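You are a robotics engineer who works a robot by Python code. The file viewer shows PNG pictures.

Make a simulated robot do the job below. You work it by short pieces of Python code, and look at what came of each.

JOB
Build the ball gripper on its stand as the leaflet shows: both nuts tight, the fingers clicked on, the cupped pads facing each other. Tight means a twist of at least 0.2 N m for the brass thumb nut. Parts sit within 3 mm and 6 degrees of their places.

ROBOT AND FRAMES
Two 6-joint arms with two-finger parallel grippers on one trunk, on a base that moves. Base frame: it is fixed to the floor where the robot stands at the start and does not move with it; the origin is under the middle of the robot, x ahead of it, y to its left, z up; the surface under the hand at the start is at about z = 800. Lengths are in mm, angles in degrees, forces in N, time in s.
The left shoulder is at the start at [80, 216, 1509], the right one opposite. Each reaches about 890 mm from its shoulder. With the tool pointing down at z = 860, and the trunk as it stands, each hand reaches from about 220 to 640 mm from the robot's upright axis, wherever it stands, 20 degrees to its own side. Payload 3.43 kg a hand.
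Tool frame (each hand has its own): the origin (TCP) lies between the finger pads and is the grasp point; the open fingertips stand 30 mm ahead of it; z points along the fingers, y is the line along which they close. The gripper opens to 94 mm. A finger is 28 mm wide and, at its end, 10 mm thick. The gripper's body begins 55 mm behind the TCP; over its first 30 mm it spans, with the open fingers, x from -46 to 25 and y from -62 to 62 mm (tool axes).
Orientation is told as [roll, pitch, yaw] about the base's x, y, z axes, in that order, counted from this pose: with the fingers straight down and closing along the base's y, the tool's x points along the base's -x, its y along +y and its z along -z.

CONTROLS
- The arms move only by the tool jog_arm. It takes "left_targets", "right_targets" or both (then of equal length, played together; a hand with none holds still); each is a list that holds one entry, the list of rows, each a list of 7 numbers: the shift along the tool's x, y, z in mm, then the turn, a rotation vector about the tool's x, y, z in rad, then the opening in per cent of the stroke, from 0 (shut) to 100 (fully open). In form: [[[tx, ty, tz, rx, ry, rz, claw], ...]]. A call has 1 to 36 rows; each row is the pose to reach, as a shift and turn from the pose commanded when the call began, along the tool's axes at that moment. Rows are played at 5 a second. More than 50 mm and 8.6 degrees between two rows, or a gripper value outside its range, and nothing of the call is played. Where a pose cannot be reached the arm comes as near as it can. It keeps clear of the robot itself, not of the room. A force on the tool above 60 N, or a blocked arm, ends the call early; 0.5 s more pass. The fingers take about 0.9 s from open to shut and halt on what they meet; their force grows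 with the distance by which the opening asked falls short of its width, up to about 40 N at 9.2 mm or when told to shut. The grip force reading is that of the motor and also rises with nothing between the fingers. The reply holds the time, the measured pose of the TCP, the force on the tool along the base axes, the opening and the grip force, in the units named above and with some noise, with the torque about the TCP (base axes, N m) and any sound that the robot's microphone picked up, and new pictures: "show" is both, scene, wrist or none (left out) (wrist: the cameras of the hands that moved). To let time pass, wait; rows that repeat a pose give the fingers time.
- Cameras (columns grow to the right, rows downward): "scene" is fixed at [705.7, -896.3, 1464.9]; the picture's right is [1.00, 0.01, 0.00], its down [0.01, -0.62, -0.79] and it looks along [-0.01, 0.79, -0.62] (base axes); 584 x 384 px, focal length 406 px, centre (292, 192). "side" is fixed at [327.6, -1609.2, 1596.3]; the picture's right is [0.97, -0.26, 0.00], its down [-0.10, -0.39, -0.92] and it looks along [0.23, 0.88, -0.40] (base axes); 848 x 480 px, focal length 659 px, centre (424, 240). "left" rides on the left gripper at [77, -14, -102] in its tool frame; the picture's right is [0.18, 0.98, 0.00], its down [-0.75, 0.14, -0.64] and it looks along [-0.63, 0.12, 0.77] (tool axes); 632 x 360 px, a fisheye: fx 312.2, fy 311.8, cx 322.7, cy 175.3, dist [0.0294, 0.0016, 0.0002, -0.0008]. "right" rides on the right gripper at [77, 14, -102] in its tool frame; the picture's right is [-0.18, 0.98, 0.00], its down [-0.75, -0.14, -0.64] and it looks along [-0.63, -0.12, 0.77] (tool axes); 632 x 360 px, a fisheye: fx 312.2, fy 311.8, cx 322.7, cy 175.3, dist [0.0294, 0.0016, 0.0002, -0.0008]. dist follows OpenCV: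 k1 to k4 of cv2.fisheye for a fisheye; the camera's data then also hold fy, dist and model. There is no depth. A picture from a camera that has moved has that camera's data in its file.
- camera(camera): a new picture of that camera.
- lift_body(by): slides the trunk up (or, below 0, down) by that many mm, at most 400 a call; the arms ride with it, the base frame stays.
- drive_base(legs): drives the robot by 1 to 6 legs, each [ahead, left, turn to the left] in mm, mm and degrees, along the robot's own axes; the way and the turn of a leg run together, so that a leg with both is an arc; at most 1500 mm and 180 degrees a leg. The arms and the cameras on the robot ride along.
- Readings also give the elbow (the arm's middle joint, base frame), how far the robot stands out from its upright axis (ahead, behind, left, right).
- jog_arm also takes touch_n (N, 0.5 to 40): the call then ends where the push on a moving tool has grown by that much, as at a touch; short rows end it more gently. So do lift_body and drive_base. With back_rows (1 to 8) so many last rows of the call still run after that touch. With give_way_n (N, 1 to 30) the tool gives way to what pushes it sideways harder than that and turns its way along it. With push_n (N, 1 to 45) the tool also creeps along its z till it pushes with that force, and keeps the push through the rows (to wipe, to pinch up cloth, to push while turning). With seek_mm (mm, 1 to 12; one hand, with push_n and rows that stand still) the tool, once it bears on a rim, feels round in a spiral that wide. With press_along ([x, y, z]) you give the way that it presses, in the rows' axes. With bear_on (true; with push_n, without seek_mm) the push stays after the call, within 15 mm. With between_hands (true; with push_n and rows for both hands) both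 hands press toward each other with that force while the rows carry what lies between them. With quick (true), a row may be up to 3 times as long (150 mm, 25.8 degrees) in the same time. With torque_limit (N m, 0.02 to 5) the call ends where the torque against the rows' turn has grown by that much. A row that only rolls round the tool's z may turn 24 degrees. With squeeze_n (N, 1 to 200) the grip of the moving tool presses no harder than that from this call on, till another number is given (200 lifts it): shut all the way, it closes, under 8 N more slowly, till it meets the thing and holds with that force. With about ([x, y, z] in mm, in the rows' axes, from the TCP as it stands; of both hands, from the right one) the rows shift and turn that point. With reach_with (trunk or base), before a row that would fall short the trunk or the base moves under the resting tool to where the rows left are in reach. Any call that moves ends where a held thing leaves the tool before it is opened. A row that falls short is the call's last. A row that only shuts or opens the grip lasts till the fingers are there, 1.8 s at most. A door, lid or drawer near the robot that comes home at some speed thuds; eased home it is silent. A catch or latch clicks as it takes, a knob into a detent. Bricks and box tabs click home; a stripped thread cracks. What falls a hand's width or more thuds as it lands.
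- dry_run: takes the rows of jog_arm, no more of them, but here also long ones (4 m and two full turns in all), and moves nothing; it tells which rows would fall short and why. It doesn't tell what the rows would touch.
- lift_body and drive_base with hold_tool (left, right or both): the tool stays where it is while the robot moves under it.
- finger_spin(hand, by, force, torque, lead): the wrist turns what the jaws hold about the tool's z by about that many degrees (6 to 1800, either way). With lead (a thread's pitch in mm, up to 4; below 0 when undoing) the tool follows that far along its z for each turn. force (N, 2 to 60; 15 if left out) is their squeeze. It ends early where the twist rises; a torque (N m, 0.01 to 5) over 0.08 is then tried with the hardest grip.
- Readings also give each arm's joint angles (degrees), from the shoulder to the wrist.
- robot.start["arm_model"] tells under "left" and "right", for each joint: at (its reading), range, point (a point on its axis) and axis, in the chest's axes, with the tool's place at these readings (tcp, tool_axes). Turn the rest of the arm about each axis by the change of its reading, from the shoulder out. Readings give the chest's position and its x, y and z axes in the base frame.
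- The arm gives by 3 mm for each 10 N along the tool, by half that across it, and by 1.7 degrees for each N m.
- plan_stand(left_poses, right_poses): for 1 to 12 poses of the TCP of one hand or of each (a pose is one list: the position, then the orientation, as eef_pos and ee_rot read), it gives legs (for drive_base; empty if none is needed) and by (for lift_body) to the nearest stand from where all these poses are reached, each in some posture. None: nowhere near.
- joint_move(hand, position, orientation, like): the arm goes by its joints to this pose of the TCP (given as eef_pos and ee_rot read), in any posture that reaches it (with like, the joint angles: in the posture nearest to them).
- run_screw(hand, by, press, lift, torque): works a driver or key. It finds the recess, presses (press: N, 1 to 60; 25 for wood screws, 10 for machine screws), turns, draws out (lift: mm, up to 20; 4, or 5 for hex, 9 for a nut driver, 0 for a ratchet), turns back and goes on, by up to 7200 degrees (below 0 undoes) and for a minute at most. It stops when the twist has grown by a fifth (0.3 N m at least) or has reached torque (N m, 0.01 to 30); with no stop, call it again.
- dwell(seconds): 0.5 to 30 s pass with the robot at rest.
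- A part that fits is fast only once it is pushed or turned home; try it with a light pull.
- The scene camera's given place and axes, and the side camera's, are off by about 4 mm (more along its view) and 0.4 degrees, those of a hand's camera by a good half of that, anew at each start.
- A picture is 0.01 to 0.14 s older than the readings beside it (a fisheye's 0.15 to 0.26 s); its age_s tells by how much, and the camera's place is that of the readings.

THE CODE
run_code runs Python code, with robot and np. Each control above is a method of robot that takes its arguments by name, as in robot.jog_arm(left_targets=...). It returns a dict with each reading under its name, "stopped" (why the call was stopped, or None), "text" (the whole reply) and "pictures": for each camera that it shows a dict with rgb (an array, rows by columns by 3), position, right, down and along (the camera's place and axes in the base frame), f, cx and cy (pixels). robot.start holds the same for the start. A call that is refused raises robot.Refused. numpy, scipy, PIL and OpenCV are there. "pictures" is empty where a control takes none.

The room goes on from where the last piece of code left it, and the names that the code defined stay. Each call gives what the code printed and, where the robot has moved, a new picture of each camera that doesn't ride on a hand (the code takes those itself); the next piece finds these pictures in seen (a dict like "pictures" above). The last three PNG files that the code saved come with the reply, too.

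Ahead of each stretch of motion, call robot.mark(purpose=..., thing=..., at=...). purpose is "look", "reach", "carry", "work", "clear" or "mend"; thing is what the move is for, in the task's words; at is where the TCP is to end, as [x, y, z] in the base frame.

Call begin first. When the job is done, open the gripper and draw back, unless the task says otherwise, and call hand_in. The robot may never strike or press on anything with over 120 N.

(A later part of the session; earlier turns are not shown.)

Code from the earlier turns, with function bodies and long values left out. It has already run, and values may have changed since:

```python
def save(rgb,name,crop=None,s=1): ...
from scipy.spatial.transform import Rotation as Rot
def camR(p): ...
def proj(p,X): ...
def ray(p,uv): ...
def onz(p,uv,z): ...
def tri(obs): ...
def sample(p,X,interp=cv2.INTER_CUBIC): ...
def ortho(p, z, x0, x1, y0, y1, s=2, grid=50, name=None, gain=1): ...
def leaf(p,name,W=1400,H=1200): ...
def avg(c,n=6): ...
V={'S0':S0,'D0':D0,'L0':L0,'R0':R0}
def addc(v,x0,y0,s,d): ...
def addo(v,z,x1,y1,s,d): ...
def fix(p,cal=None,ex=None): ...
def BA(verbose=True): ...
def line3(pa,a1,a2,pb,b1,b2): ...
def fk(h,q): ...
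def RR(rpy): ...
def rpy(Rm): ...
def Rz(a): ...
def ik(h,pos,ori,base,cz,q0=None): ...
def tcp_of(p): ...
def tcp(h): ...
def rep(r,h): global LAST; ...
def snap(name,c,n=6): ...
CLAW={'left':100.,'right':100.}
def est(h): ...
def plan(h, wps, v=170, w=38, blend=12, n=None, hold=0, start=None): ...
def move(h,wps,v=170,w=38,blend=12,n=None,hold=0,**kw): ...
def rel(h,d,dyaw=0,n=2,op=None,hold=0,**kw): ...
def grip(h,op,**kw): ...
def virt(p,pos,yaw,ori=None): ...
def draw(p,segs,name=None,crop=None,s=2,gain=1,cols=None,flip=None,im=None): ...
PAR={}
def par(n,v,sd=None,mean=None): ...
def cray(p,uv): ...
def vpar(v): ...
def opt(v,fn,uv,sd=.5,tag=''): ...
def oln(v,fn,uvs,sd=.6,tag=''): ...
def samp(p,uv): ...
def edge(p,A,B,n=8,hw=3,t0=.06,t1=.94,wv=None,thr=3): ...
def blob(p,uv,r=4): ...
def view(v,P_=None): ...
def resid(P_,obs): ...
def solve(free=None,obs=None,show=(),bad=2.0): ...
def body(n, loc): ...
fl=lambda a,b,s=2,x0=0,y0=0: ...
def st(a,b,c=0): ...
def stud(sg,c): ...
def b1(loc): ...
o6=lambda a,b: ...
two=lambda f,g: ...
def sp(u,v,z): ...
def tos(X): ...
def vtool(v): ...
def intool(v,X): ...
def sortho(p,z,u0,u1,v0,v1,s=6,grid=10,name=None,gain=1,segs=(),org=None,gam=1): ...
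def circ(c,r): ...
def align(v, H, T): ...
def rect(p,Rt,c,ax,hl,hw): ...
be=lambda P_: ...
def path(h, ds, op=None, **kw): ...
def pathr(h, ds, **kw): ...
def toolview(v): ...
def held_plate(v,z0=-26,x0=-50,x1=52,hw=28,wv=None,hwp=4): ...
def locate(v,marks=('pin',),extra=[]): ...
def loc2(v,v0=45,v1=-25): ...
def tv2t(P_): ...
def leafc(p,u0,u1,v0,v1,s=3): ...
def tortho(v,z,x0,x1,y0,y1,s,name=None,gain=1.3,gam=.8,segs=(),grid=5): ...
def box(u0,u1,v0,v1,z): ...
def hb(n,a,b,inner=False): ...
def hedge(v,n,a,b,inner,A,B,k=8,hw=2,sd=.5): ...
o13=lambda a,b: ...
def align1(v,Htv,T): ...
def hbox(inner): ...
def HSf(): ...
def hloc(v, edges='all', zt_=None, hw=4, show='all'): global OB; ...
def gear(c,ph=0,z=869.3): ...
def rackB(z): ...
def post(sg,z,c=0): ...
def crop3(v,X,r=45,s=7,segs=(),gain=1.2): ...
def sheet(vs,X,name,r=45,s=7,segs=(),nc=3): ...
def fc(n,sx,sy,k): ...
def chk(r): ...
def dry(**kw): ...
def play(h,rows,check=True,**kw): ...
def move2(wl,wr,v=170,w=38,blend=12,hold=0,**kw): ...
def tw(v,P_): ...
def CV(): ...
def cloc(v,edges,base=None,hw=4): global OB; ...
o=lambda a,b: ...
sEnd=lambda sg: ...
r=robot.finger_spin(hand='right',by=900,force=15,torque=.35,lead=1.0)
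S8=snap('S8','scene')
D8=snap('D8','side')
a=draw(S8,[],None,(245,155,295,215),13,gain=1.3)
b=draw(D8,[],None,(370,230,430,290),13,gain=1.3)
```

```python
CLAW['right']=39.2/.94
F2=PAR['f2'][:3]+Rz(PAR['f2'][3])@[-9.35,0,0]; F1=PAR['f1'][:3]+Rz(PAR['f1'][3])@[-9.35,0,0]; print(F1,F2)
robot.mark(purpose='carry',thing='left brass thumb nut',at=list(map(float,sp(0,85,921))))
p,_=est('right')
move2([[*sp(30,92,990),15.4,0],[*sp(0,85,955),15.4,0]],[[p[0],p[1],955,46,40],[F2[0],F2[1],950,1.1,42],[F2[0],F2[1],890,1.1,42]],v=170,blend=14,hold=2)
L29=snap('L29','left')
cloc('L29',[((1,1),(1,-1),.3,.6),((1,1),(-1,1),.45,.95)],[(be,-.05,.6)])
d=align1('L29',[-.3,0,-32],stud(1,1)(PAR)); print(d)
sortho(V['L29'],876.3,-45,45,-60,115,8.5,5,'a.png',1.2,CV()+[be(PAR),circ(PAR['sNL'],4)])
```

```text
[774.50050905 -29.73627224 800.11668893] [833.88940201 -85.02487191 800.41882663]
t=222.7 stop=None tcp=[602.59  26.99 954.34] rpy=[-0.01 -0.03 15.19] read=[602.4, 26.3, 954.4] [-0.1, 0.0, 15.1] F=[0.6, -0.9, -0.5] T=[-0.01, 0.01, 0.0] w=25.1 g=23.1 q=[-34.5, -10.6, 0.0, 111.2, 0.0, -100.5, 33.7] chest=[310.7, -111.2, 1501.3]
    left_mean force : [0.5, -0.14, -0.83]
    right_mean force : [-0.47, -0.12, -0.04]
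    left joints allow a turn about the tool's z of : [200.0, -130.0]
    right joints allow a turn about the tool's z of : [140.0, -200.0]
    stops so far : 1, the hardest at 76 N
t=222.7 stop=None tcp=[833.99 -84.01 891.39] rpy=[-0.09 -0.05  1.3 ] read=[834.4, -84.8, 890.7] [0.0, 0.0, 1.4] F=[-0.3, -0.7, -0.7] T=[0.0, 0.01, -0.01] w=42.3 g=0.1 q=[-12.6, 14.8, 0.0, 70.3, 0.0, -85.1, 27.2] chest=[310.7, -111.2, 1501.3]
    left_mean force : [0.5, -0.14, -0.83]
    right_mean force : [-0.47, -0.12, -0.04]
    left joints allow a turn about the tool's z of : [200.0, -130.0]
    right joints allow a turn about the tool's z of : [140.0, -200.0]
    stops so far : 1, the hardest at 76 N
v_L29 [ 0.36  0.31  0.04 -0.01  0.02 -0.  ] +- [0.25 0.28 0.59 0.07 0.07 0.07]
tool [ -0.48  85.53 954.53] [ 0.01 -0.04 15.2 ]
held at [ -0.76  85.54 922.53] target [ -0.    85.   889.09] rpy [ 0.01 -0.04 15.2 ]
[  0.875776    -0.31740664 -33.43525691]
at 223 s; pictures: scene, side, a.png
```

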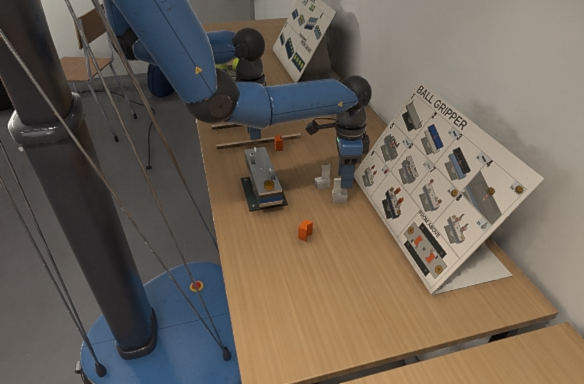

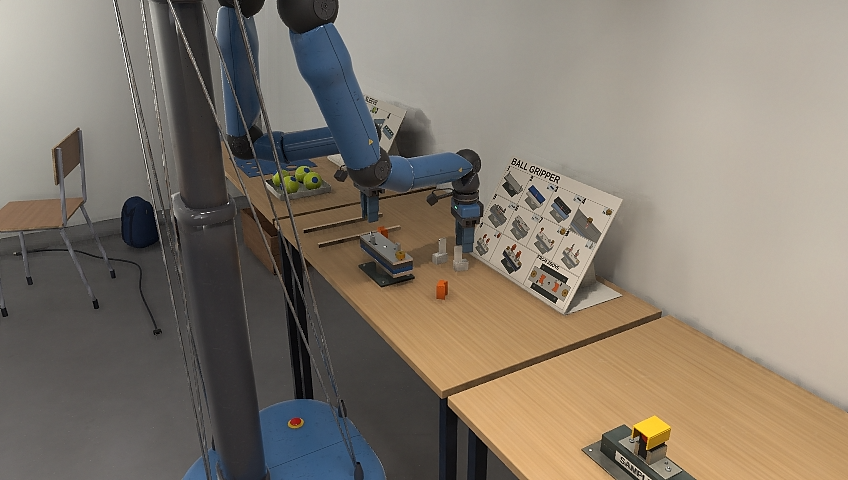

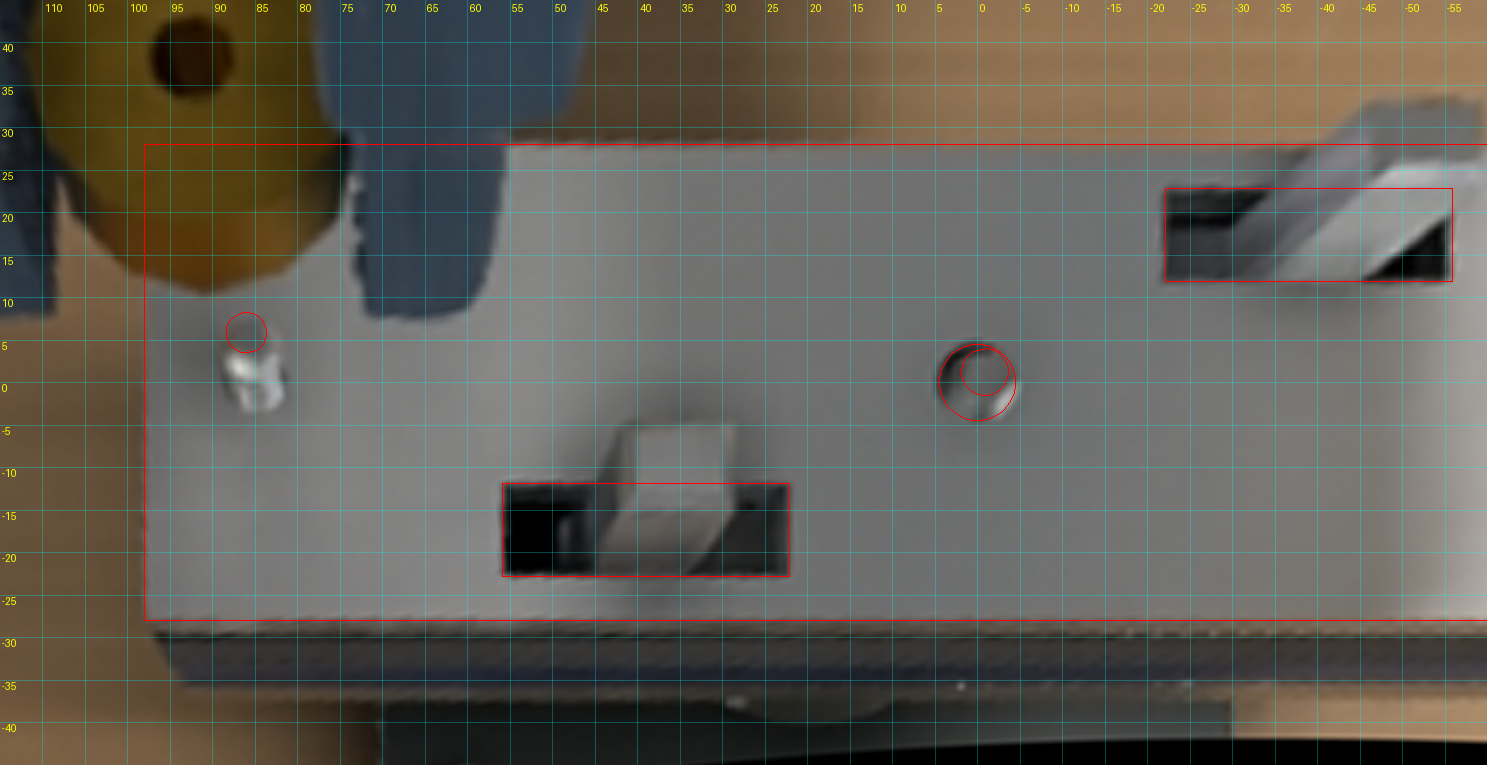

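```python
path('left',[[*(d[:2]*.85*min(1,k/14)),-k,0.0] for k in [4,13,23,28.5,30,30,30]])
L30=snap('L30','left')
EC=[((1,1),(1,-1),.3,.6),((1,1),(-1,1),.75,.98)]
sNear=lambda P_:[np.r_[P_['cov2'][:2],870.3]+Rz(P_['cov2'][3])@[-28,y,0] for y in(98,-98)]
cloc('L30',EC,[(sNear,.05,.8)])
d=align1('L30',[-.3,0,-32],stud(1,1)(PAR)); print(d)
sortho(V['L30'],876.3,-45,45,-60,115,8.5,5,'a.png',1.2,CV()+[sNear(PAR)])
```

```text
t=224.2 stop=None tcp=[604.03  27.49 926.97] rpy=[-0.01 -0.05 15.19] read=[603.2, 26.0, 927.0] [0.0, 0.0, 15.1] F=[-0.4, -1.1, -0.3] T=[0.0, 0.01, 0.02] w=25.1 g=23.5 q=[-34.5, -10.6, 0.0, 106.0, 0.0, -95.4, 33.7] chest=[310.7, -111.1, 1501.3]
    left_mean force : [-0.29, -0.41, -0.24]
    right_mean force : [0.22, -0.5, -0.24]
    left joints allow a turn about the tool's z of : [200.0, -130.0]
    stops so far : 1, the hardest at 76 N
v_L30 [-0.17 -1.05 -0.11  0.04 -0.01  0.01] +- [0.22 0.25 0.43 0.07 0.07 0.06]
tool [ -0.08  84.85 926.31] [-0.02 -0.01 15.18]
held at [ -0.38  84.84 894.31] target [ -0.    85.   889.09] rpy [-0.02 -0.01 15.18]
[ 0.32529296  0.25401774 -5.22234698]
at 224 s; pictures: scene, side, a.png
```

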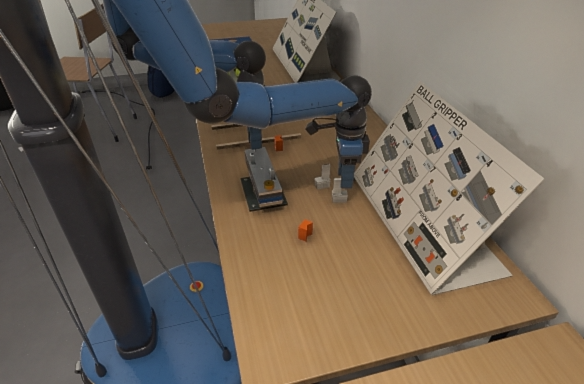

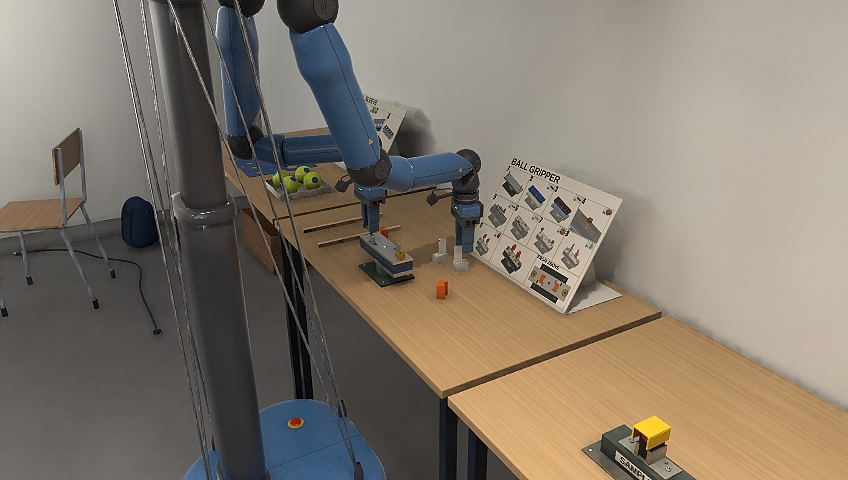

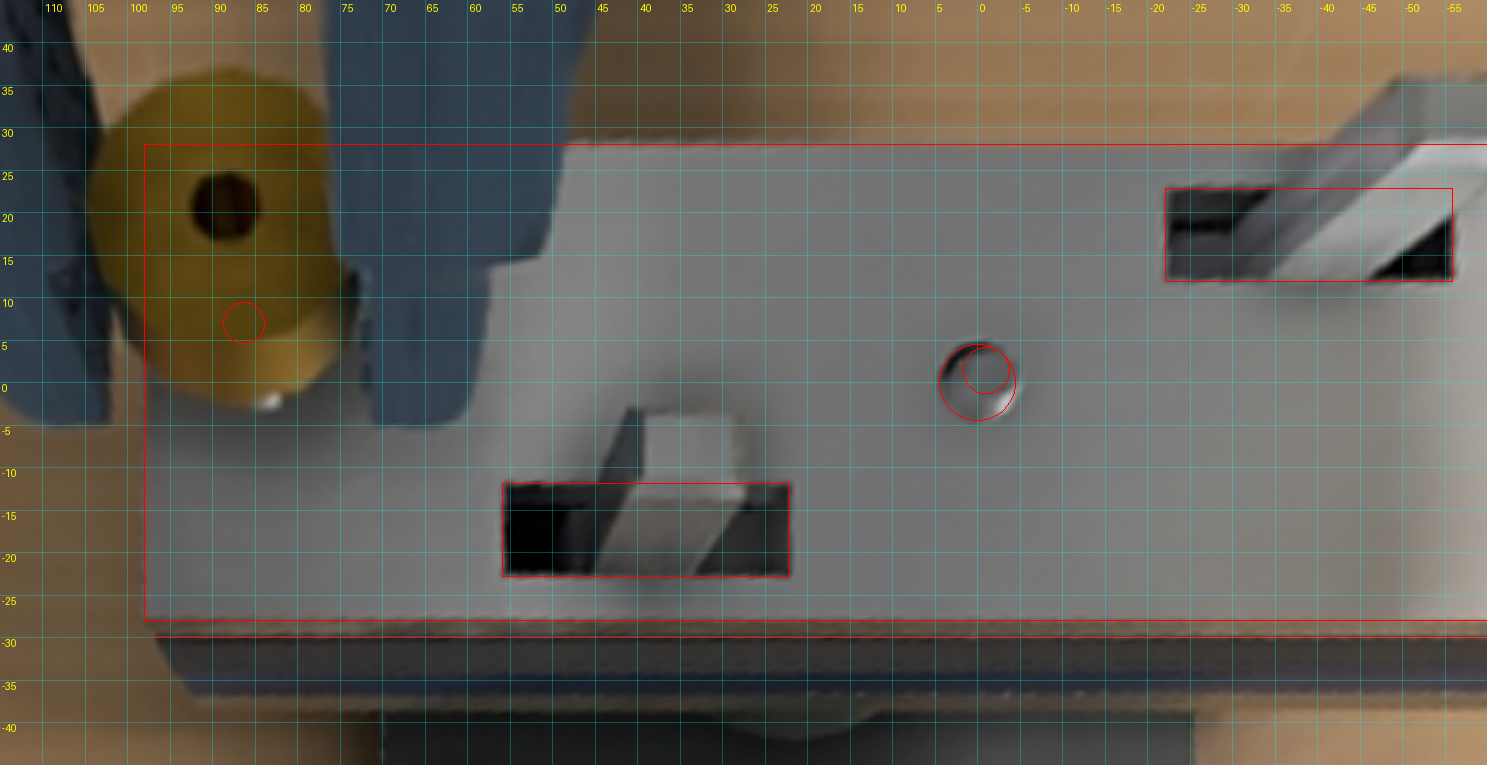

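```python
r=path('left',[[*(d[:2]*[.8,.5]),-k,0.0] for k in [1.5,3.5,5,6.5,8,9.5,11,12.5,14,15.5,17]],touch_n=4)
robot.mark(purpose='work',thing='left brass thumb nut',at=list(map(float,sp(0,85,908))))
r=path('left',[[0,0,0,-a] for a in [0,8,26,48,70,92,114,136,158,178,188]],push_n=5,torque_limit=.3)
L31=snap('L31','left')
tortho('L31',-17,-60,60,-60,60,8,'a.png',gain=1)
```

```text
t=226.6 stop=stopped in row 9 (left hand): the force on the tool changed by as much as was asked; the commanded pose now lies on the row's line, as far along as the tool got tcp=[603.02  27.47 914.08] rpy=[-0.02 -0.07 15.26] read=[602.3, 25.8, 914.7] [0.0, 0.0, 15.1] F=[-0.8, 0.1, 0.5] T=[0.01, 0.0, -0.03] w=25.1 g=23.0 q=[-34.5, -10.4, 0.0, 103.6, 0.0, -93.1, 33.7] chest=[310.6, -111.2, 1501.3]
    left joints allow a turn about the tool's z of : [200.0, -130.0]
    stops so far : 1, the hardest at 76 N
    stopped in row 9 (left hand) : the force on the tool changed by as much as was asked; the commanded pose now lies on the row's line, as far along as the tool got
t=229.5 stop=None tcp=[602.47  27.51 912.24] rpy=[  -0.01   -0.18 -172.48] read=[603.3, 26.6, 913.0] [-0.1, 0.0, -172.5] F=[-2.9, 0.7, 3.8] T=[0.0, 0.0, 0.05] w=25.1 g=23.0 q=[-34.5, -10.3, 0.0, 103.3, 0.0, -93.2, -154.0] chest=[310.6, -110.9, 1501.4]
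    left joints allow a turn about the tool's z of : [10.0, -320.0]
    stops so far : 1, the hardest at 76 N
at 230 s; pictures: scene, side, a.png
```

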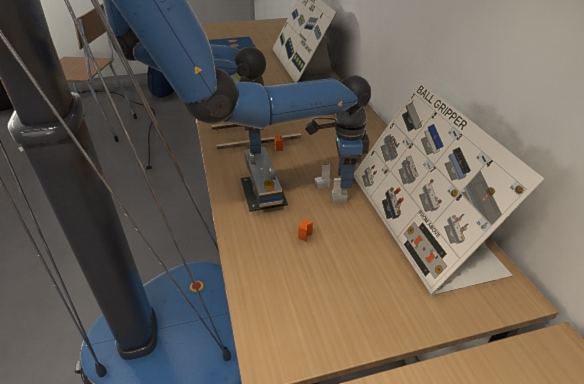

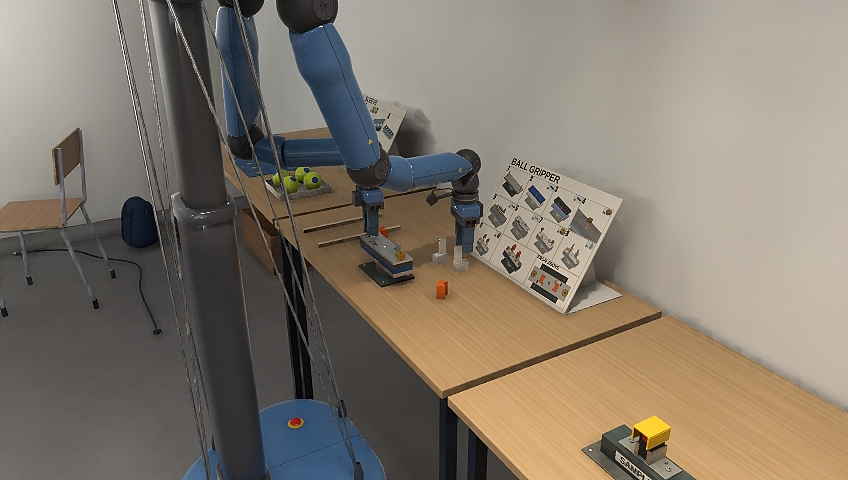

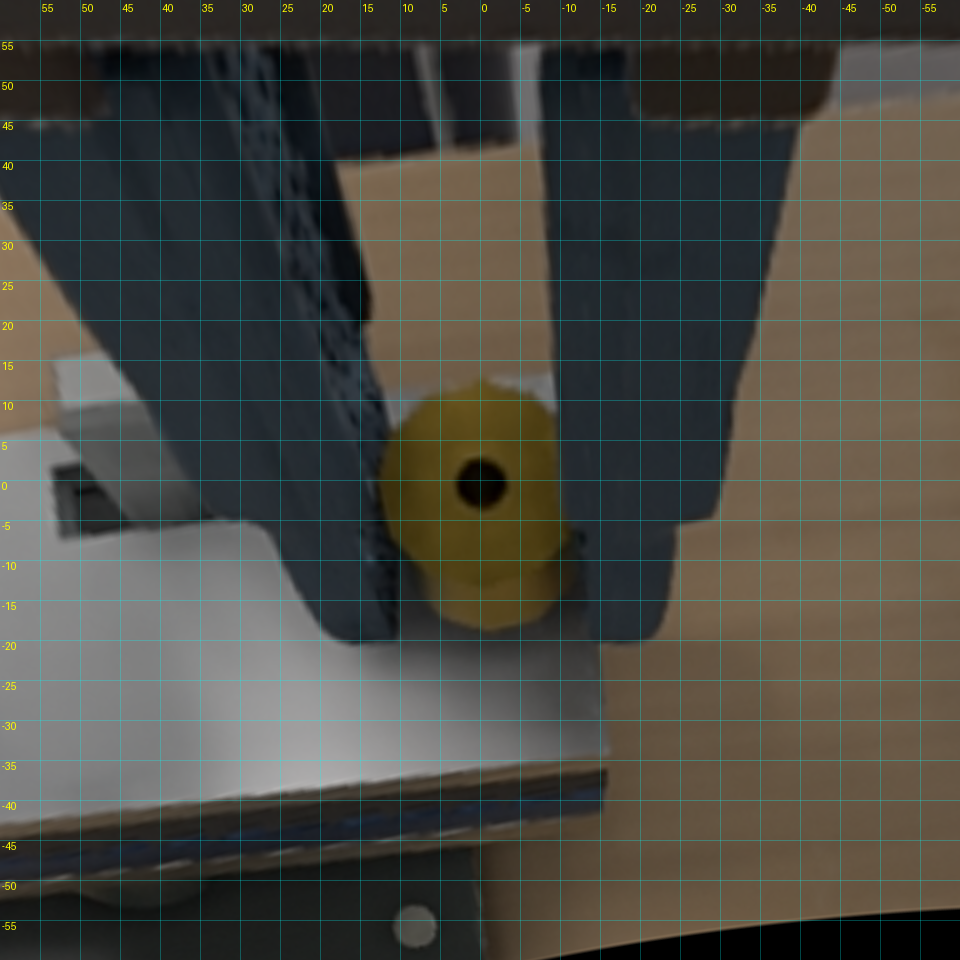

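```python
for i in range(2):
    r=robot.finger_spin(hand='left',by=1800 if i==0 else 900,force=15,torque=.35,lead=1.0); rep(r,'left')
    if r['stopped']: break
CLAW['left']=r['left_width']/.94
L32=snap('L32','left')
tortho('L32',-17,-60,60,-60,60,8,'a.png',gain=1)
R25=snap('R25','right')
def fing(n,P_=None):
    P_=P_ or PAR; sq=[(1,1),(1,-1),(-1,-1),(-1,1),(1,1)]
    return [[fc(n,a,b,k)(P_) for a,b in sq] for k in(0,1,2)]
sortho(R25,823.8,-50,40,-40,40,10,5,'b.png',1,fing('f2'),org=[F2[0],F2[1],1.1])
```

```text
t=286.3 stop=None tcp=[602.65  25.95 910.16] rpy=[  -0.8    -0.33 -163.21] read=[603.8, 25.9, 909.3] [-0.8, -0.3, -163.2] F=[-0.9, 0.4, 0.4] T=[0.01, -0.01, 0.01] w=39.3 g=0.1 q=[-35.0, -10.1, 0.0, 102.6, -0.5, -93.2, -144.3] chest=[311.0, -111.1, 1499.7]
    left_mean force : [-0.61, 0.02, -1.05]
    right_mean force : [-0.08, -0.15, 0.21]
    stops so far : 1, the hardest at 76 N
    fingers rolled : 1250.0
    strokes : 8
t=348.9 stop=None tcp=[603.46  25.77 907.41] rpy=[  0.54   0.77 -45.38] read=[604.4, 26.3, 907.1] [0.6, 0.7, -45.5] F=[-0.2, -0.3, -0.5] T=[0.0, 0.04, 0.02] w=40.0 g=0.1 q=[-35.2, -10.1, 0.0, 102.3, -0.9, -92.6, -26.2] chest=[311.0, -111.0, 1499.7]
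    left_mean force : [0.0, -0.32, 0.29]
    right_mean force : [0.11, 0.1, 0.25]
    stops so far : 1, the hardest at 76 N
    fingers rolled : 662.0
    strokes : 9
at 349 s; pictures: scene, side, a.png, b.png
```

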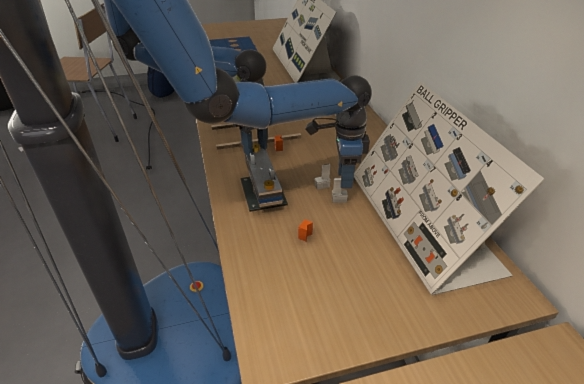

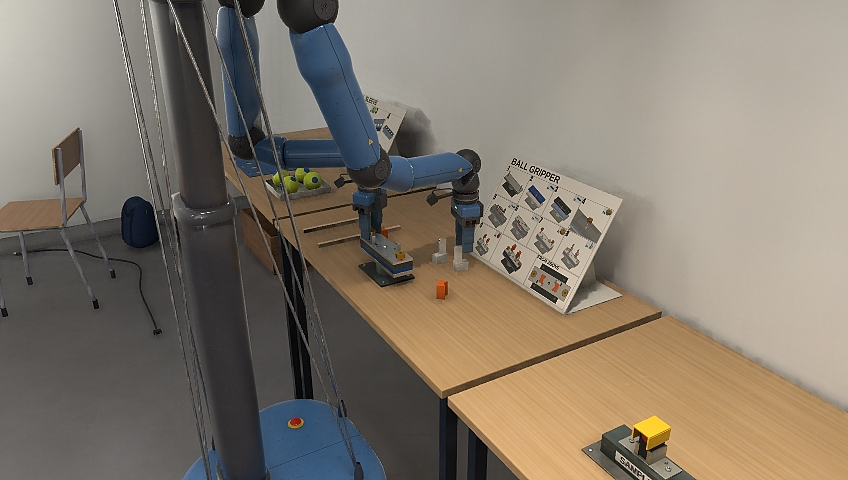

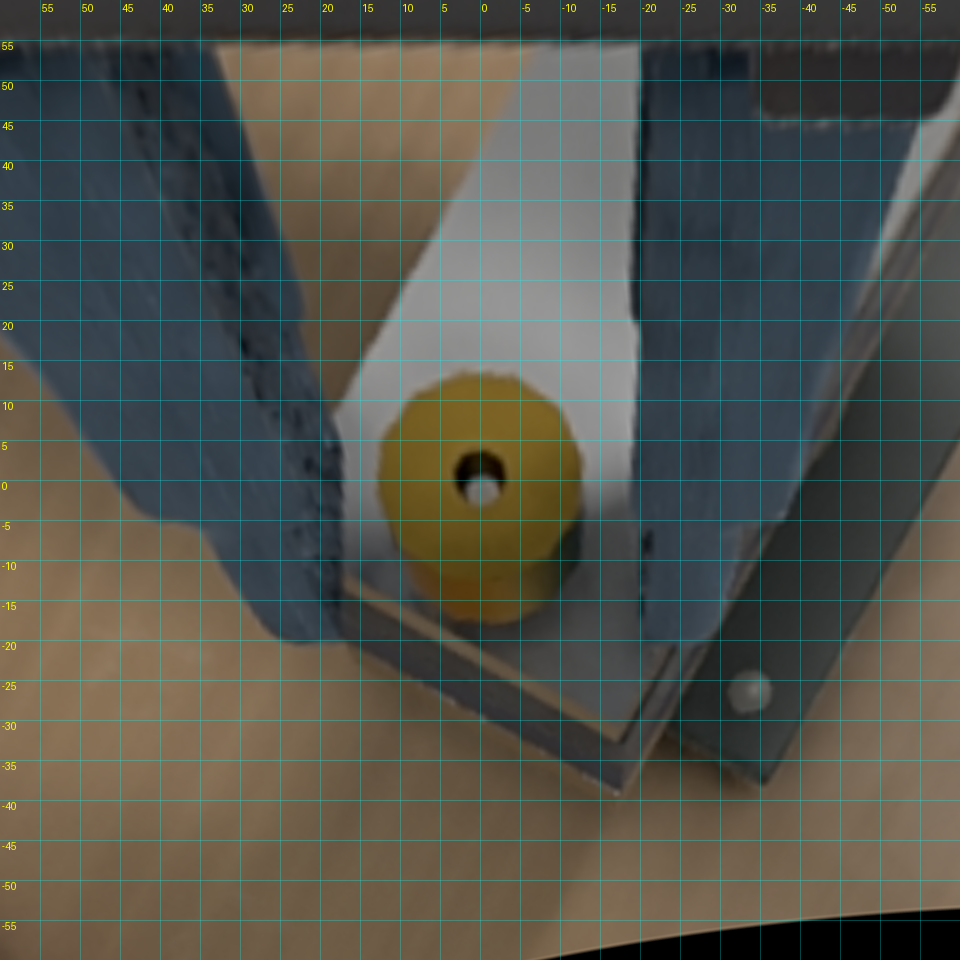

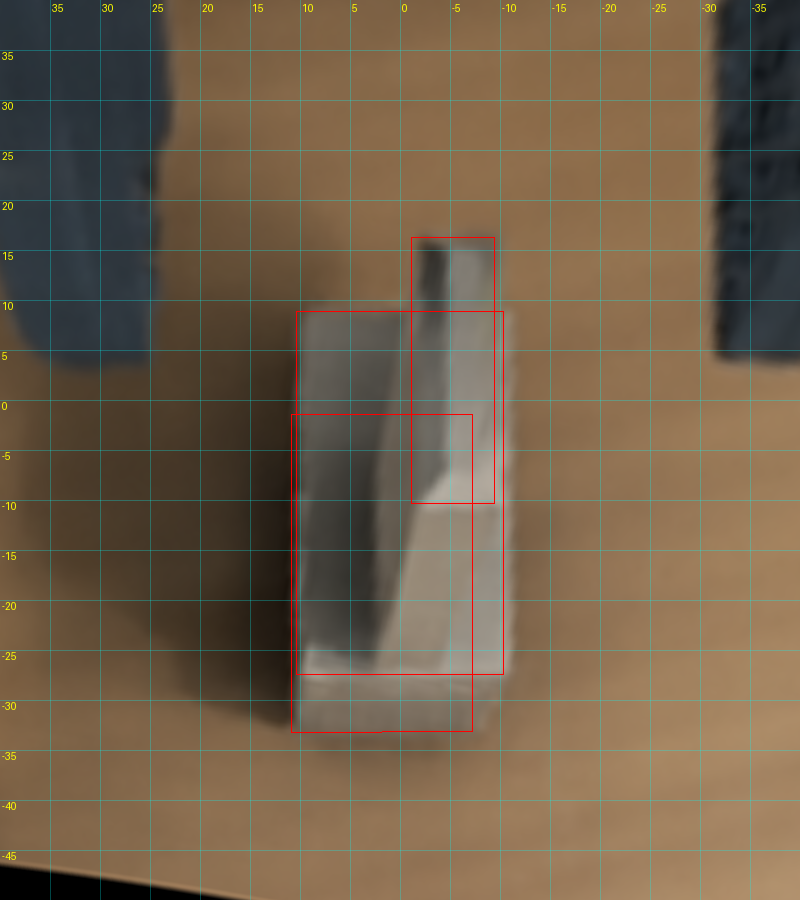

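```python
print(LAST['text'][-200:])
p,Rt=est('left'); rv=np.degrees(Rot.from_matrix(RR([0,0,rpy(Rt)[2]])@Rt.T).as_rotvec())*.8
pathr('left',[[0,0,.7,*rv,30]],about=[0,0,22],squeeze_n=200)
grip('left',0)
r=path('left',[[0,0,0,-a] for a in [1,2.5,4,6,8,10,12,14,16,18,20]],torque_limit=.33)
L33=snap('L33','left')
a=sortho(V['L32'],891.8,-25,25,60,110,14,5,None,1.3); b=sortho(L33,891.8,-25,25,60,110,14,5,None,1.3); save(np.hstack([a,b]),'a.png')
```

```text
.0]
chest position: [311.0, -111.0, 1499.7]
chest axes: [[0.9612, 0.2757, -0.0002], [-0.2757, 0.9612, 0.0], [0.0002, 0.0001, 1.0]]
stops so far: 1, the hardest at 76 N
fingers rolled: 662.0
strokes: 9
t=349.5 stop=None tcp=[603.35  27.29 909.16] rpy=[  0.17   0.43 -45.47] read=[604.4, 25.9, 908.8] [0.2, 0.5, -45.4] F=[0.1, 0.0, 0.2] T=[0.02, 0.04, 0.01] w=30.1 g=0.0 q=[-34.8, -10.2, 0.0, 102.5, -0.4, -92.6, -26.6] chest=[311.0, -111.1, 1499.7]
    left joints allow a turn about the tool's z of : [140.0, -190.0]
    stops so far : 1, the hardest at 76 N
t=350.1 stop=None tcp=[603.05  27.08 909.14] rpy=[  0.1    0.43 -45.49] read=[604.1, 25.7, 908.8] [0.2, 0.5, -45.4] F=[-0.7, -1.4, 0.8] T=[0.07, 0.07, 0.02] w=24.4 g=39.8 q=[-34.8, -10.1, 0.0, 102.5, -0.3, -92.6, -26.7] chest=[310.6, -111.3, 1499.7]
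    left_mean force : [-0.74, -0.16, 0.28]
    right_mean force : [-0.01, -0.06, -0.12]
    left joints allow a turn about the tool's z of : [140.0, -190.0]
    stops so far : 1, the hardest at 76 N
t=353.6 stop=stopped in row 7 (left hand): the torque grew by the amount asked; the commanded pose is now the measured one tcp=[603.54  26.19 908.2 ] rpy=[ -0.01   0.3  -55.2 ] read=[604.1, 25.7, 908.8] [0.1, 0.3, -55.3] F=[0.1, -0.2, 1.2] T=[0.0, -0.05, -0.05] w=24.1 g=40.1 q=[-34.7, -10.2, 0.0, 102.5, -0.2, -92.6, -36.6] chest=[310.8, -111.1, 1499.7]
    left joints allow a turn about the tool's z of : [130.0, -200.0]
    stops so far : 1, the hardest at 76 N
    stopped in row 7 (left hand) : the torque grew by the amount asked; the commanded pose is now the measured one
Traceback (most recent call last):
  File "code80", line 6, in <module>
    r=path('left',[[0,0,0,-a] for a in [1,2.5,4,6,8,10,12,14,16,18,20]],torque_limit=.33)
  File "code22", line 5, in path
    return play(h,[[*map(float,Rv.T@np.array(d[:3],float)),0.,0.,float(-np.radians(d[3])),float(d[4]/.94 if len(d)>4 else c)] for d in ds],**kw)
  File "code64", line 10, in play
    if check: chk(r)
              ~~~^^^
  File "code64", line 3, in chk
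    if 'out of reach' in r['text'] or (r['stopped'] and 'as much as was asked' not in r['stopped']): raise RuntimeError('move cut short: '+str(r['stopped']))
                                                                                                     ^^^^^^^^^^^^^^^^^^^^^^^^^^^^^^^^^^^^^^^^^^^^^^^^^^^^^^^^
RuntimeError: move cut short: stopped in row 7 (left hand): the torque grew by the amount asked; the commanded pose is now the measured one
at 354 s; pictures: scene, side
```

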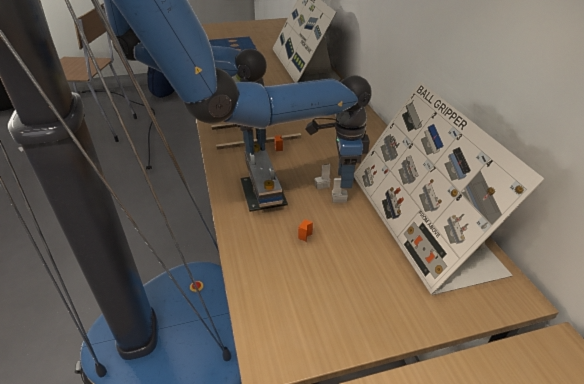

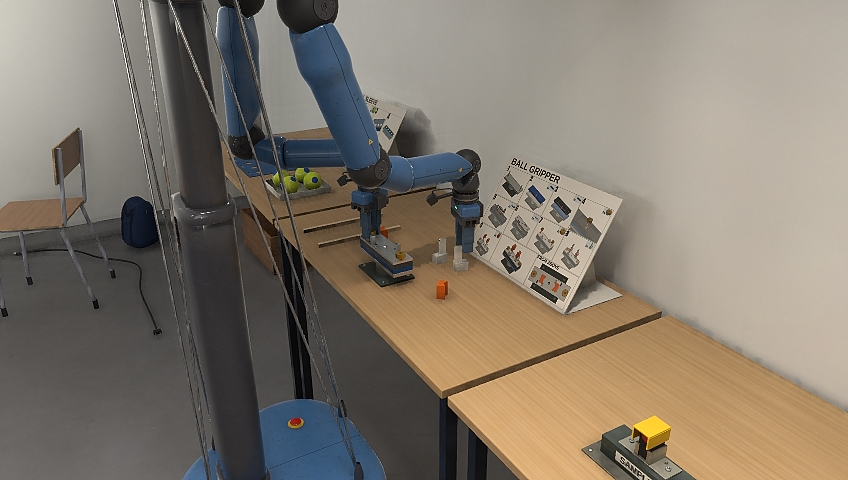

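```python
def chk(r):
    if 'out of reach' in r['text'] or (r['stopped'] and 'asked' not in r['stopped']): raise RuntimeError('move cut short: '+str(r['stopped']))
L33=snap('L33','left')
a=sortho(V['L32'],891.8,-25,25,60,110,10,5,None,1.3); b=sortho(L33,891.8,-25,25,60,110,10,5,None,1.3); c=sortho(V['R24'],891.8,-25,25,-110,-60,10,5,None,1.1); save(np.hstack([a,b,c]),'a.png')
a=ortho(V['L19'],839,625,695,130,200,7,10,None,1.2); b=ortho(V['L0'],839,625,695,130,200,7,10,None,1.2); c=ortho(V['R17'],839,700,770,-255,-185,7,10,None,1.2)
save(np.hstack([a,b,c]),'b.png')
```

```text
at 354 s; pictures: a.png, b.png
```

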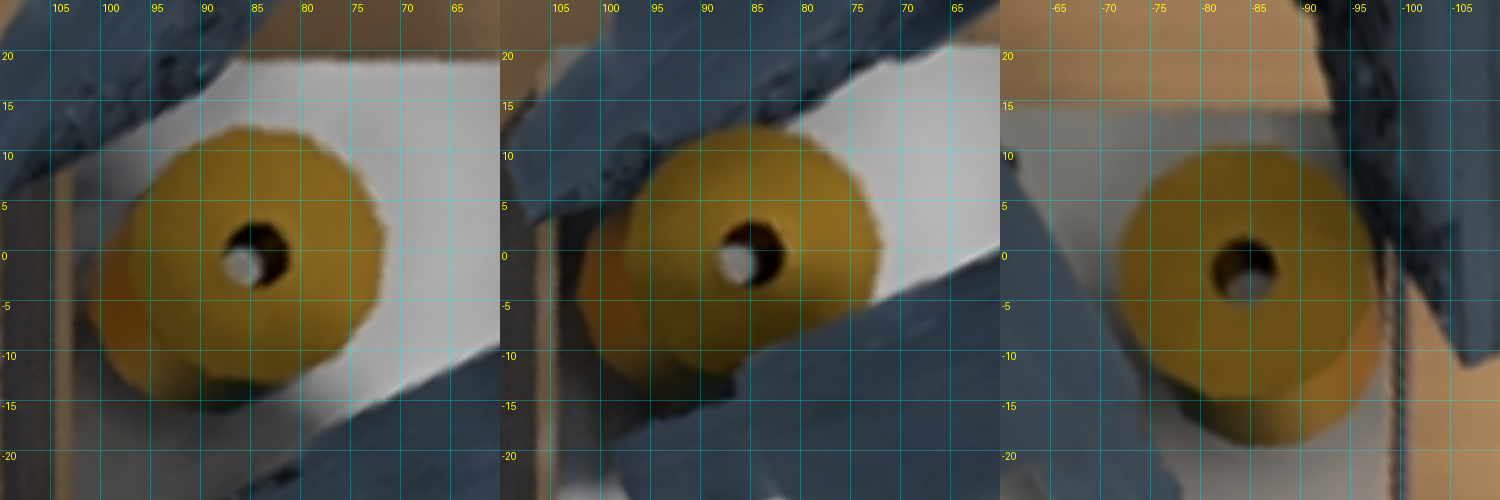

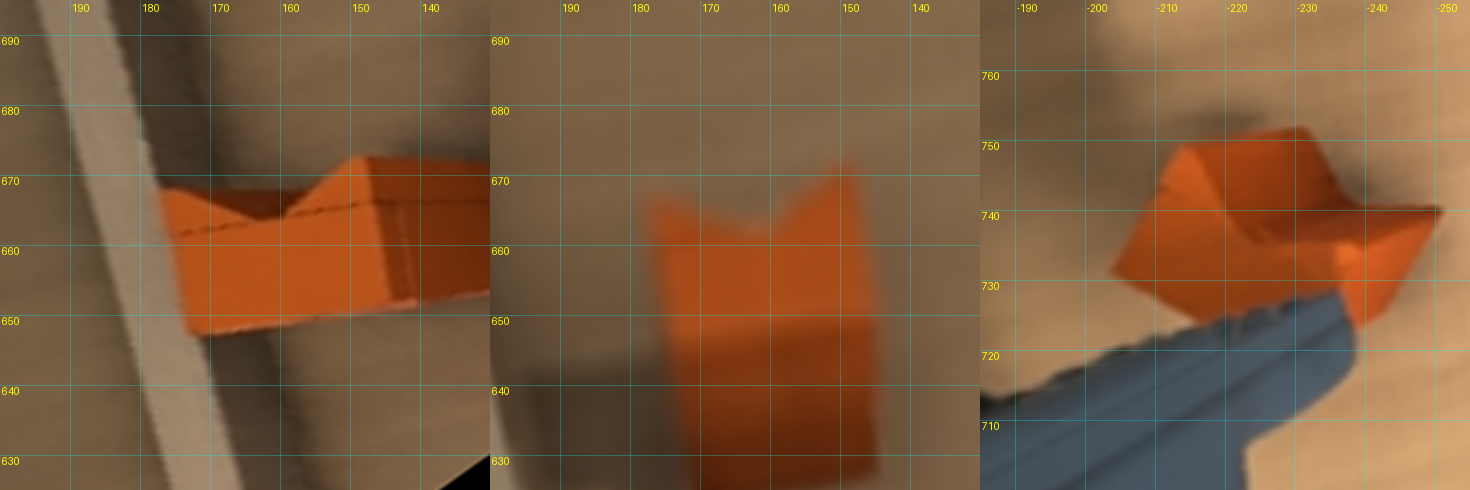

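```python
robot.mark(purpose='clear',thing='left brass thumb nut',at=[604,26,945])
grip('left',36)
pl,_=est('left'); pr,_=est('right')
robot.mark(purpose='reach',thing='right white finger',at=[834,-85.6,836])
move2([[pl[0],pl[1],945,-55,36],[655.8,160.8,935,9.2,46],[655.8,160.8,888,9.2,46]],[[pr[0]-.1,pr[1]-1.5,870,1.2,40],[pr[0]-.1,pr[1]-1.5,836,1.2,34]],v=170,blend=12)
grip('right',0,squeeze_n=200)
R26=snap('R26','right')
def fing_tool(x,y,zb,yaw): 
    P_=dict(PAR); P_['ft']=np.array([x,y,zb,yaw])-np.r_[Rz(yaw)@[-9.35,0,0],0]; return fing('ft',P_)
zb=800.3-est('right')[0][2]; print(zb)
tortho('R26',zb,-45,45,-30,30,11,'a.png',1,1,fing_tool(0,0,zb,180))
draw(R26,[],'b.png')
```

```text
t=354.4 stop=None tcp=[602.89  26.28 908.33] rpy=[ -0.08   0.33 -54.99] read=[604.3, 25.7, 908.4] [0.0, 0.4, -55.0] F=[0.9, 0.9, -0.3] T=[-0.01, -0.02, -0.02] w=36.2 g=0.1 q=[-34.7, -10.1, 0.0, 102.4, -0.2, -92.6, -36.3] chest=[311.0, -111.1, 1499.7]
    left_mean force : [-0.2, 0.16, 0.24]
    right_mean force : [-0.1, -0.2, 0.1]
    left joints allow a turn about the tool's z of : [130.0, -200.0]
    stops so far : 1, the hardest at 76 N
t=357.8 stop=None tcp=[657.65 160.64 888.13] rpy=[-0.32 -0.01  9.25] read=[655.5, 161.9, 888.2] [-0.3, 0.1, 9.2] F=[-0.5, 0.5, -0.4] T=[0.0, -0.01, 0.04] w=45.4 g=0.1 q=[-8.5, -3.6, 0.0, 92.3, 0.3, -88.7, 1.7] chest=[310.9, -111.0, 1499.7]
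    left joints allow a turn about the tool's z of : [170.0, -170.0]
    right joints allow a turn about the tool's z of : [140.0, -200.0]
    stops so far : 1, the hardest at 76 N
t=357.8 stop=None tcp=[833.52 -85.6  836.82] rpy=[-0.08  0.15  1.23] read=[833.0, -86.6, 836.8] [0.0, 0.1, 1.4] F=[0.2, 0.6, -0.2] T=[-0.03, -0.02, 0.02] w=33.2 g=0.1 q=[-12.4, 18.0, 0.0, 55.3, 0.0, -73.4, 27.0] chest=[310.9, -111.0, 1499.7]
    left joints allow a turn about the tool's z of : [170.0, -170.0]
    right joints allow a turn about the tool's z of : [140.0, -200.0]
    stops so far : 1, the hardest at 76 N
t=358.8 stop=None tcp=[833.99 -85.92 835.84] rpy=[-0.08  0.06  1.29] read=[834.8, -86.5, 836.0] [0.0, 0.1, 1.4] F=[0.6, -0.8, 0.2] T=[-0.01, 0.0, 0.01] w=20.2 g=40.3 q=[-12.4, 18.1, 0.0, 55.1, 0.0, -73.2, 27.0] chest=[311.1, -111.1, 1499.7]
    left_mean force : [-0.1, -0.04, 0.19]
    right_mean force : [-0.31, 0.18, -0.04]
    right joints allow a turn about the tool's z of : [140.0, -200.0]
    stops so far : 1, the hardest at 76 N
-35.61922489514768
at 359 s; pictures: scene, side, a.png, b.png
```

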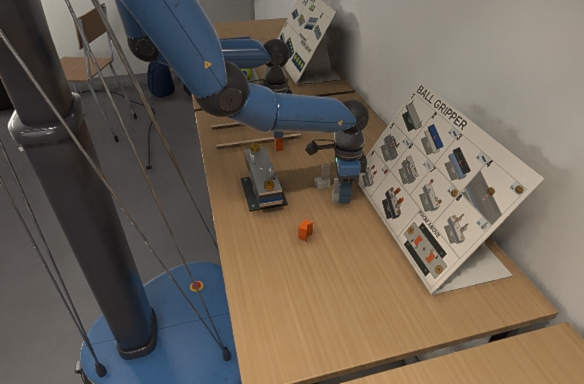

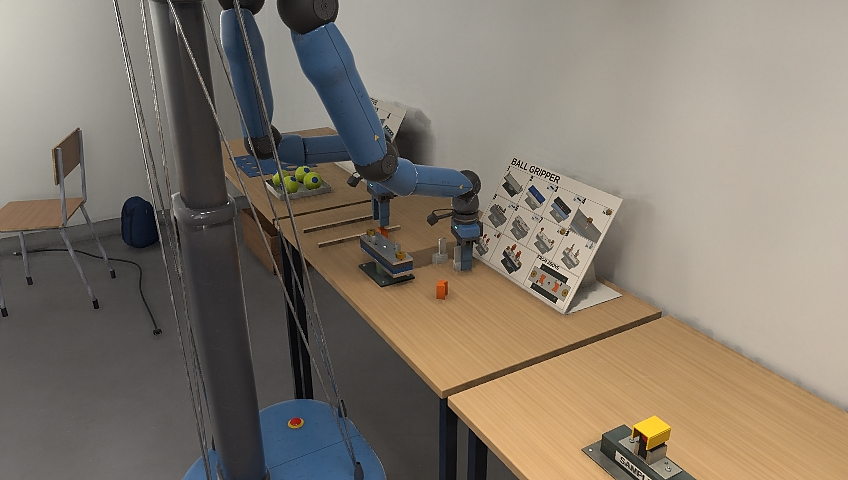

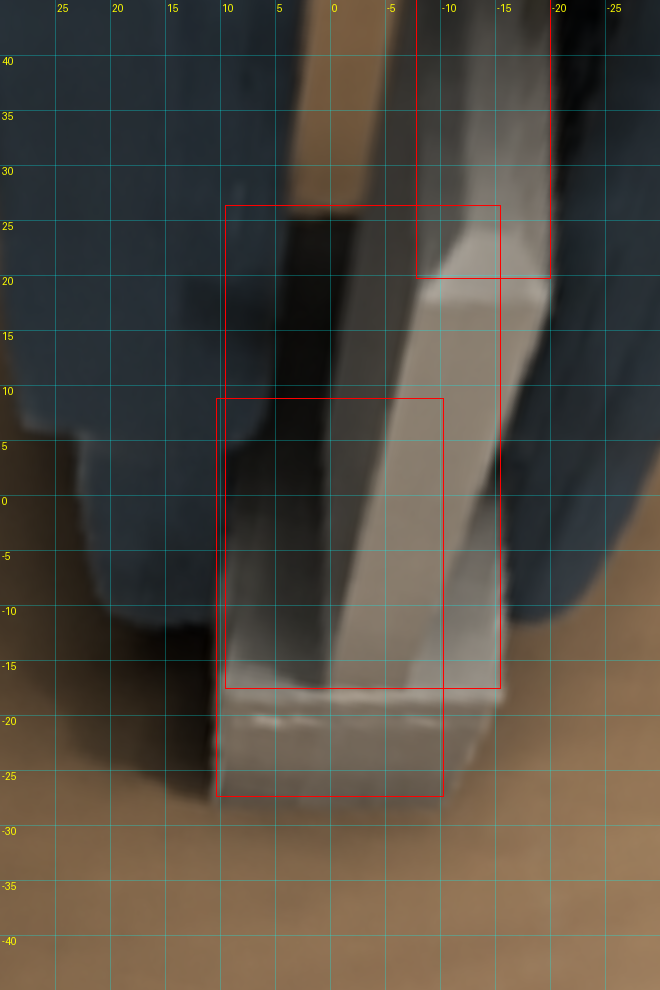

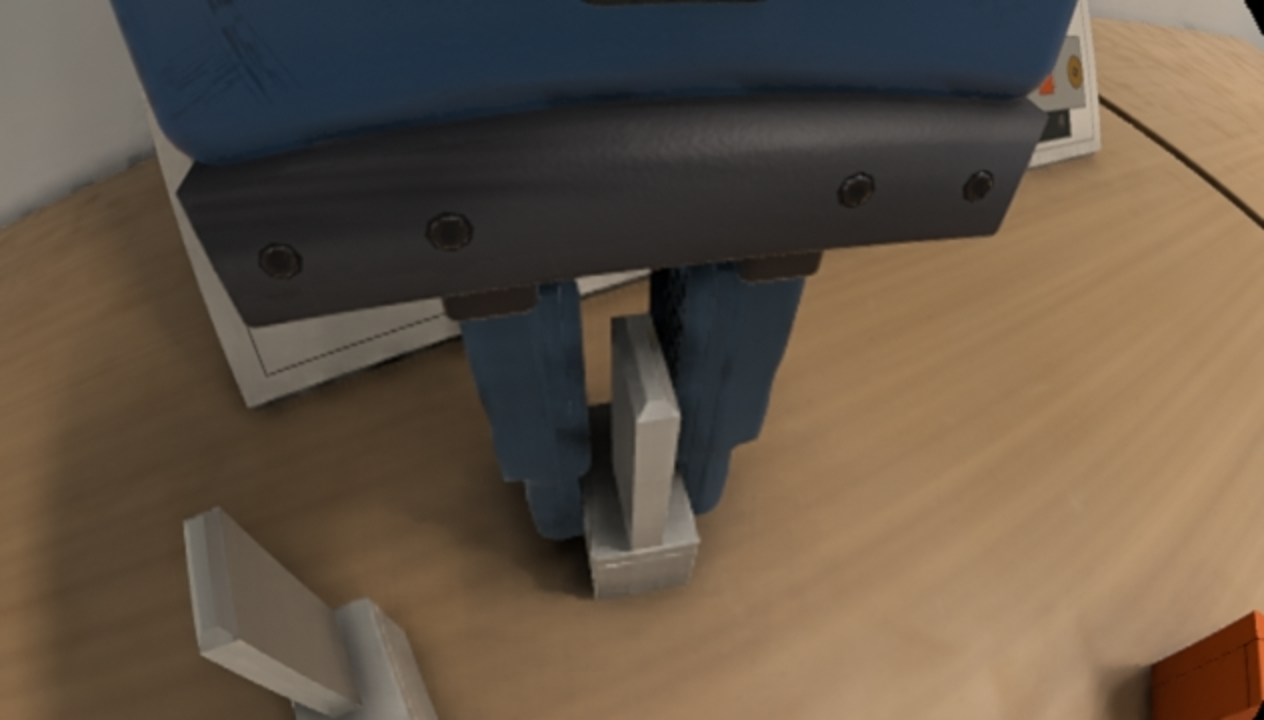

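```python
robot.mark(purpose='carry',thing='right white finger',at=list(map(float,sp(17.7,-39.4,912))))
move('right',[[830,-86,905,2,0],[*sp(100,-60,958),10,0],[*sp(17.7,-39.4,958),15.4,0],[*sp(17.7,-39.4,938),15.4,0]],v=170,blend=14,hold=2)
R27=snap('R27','right')
EF=[((1,1),(1,-1),.2,.5),((1,-1),(-1,-1),.7,.97),((1,1),(-1,1),.7,.97)]
cloc('R27',EF,[(sNear,.3,.95)])
d=align1('R27',[-.65,0,-35.6],sp(17.05,-39.4,897.5)); print(d)
sortho(V['R27'],876.3,-45,55,-110,110,7,5,'a.png',1.0,CV()+[sNear(PAR),post(1,876.3),post(-1,876.3),post(-1,895.5)])
```

```text
t=361.5 stop=None tcp=[653.97 -86.31 936.97] rpy=[ 0.17  0.07 15.32] read=[655.4, -88.6, 937.9] [0.0, 0.1, 15.2] F=[-0.1, 0.2, -0.2] T=[0.03, -0.01, -0.02] w=20.2 g=40.2 q=[-28.9, -9.9, 0.0, 107.4, 0.2, -97.4, 29.6] chest=[310.9, -111.1, 1499.7]
    left_mean force : [-0.13, -0.06, -0.35]
    right_mean force : [0.0, 0.02, -0.57]
    right joints allow a turn about the tool's z of : [140.0, -200.0]
    stops so far : 1, the hardest at 76 N
v_R27 [-1.31  0.61 -0.58 -0.03 -0.08  0.03] +- [0.26 0.21 0.23 0.07 0.06 0.06]
tool [ 18.68 -39.25 937.83] [ 0.12  0.05 15.25]
held at [ 18.   -39.18 902.23] target [ 17.05 -39.4  897.5 ] rpy [ 0.12  0.05 15.25]
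[-0.85716009 -0.46541686 -4.73147246]
at 362 s; pictures: scene, side, a.png
```

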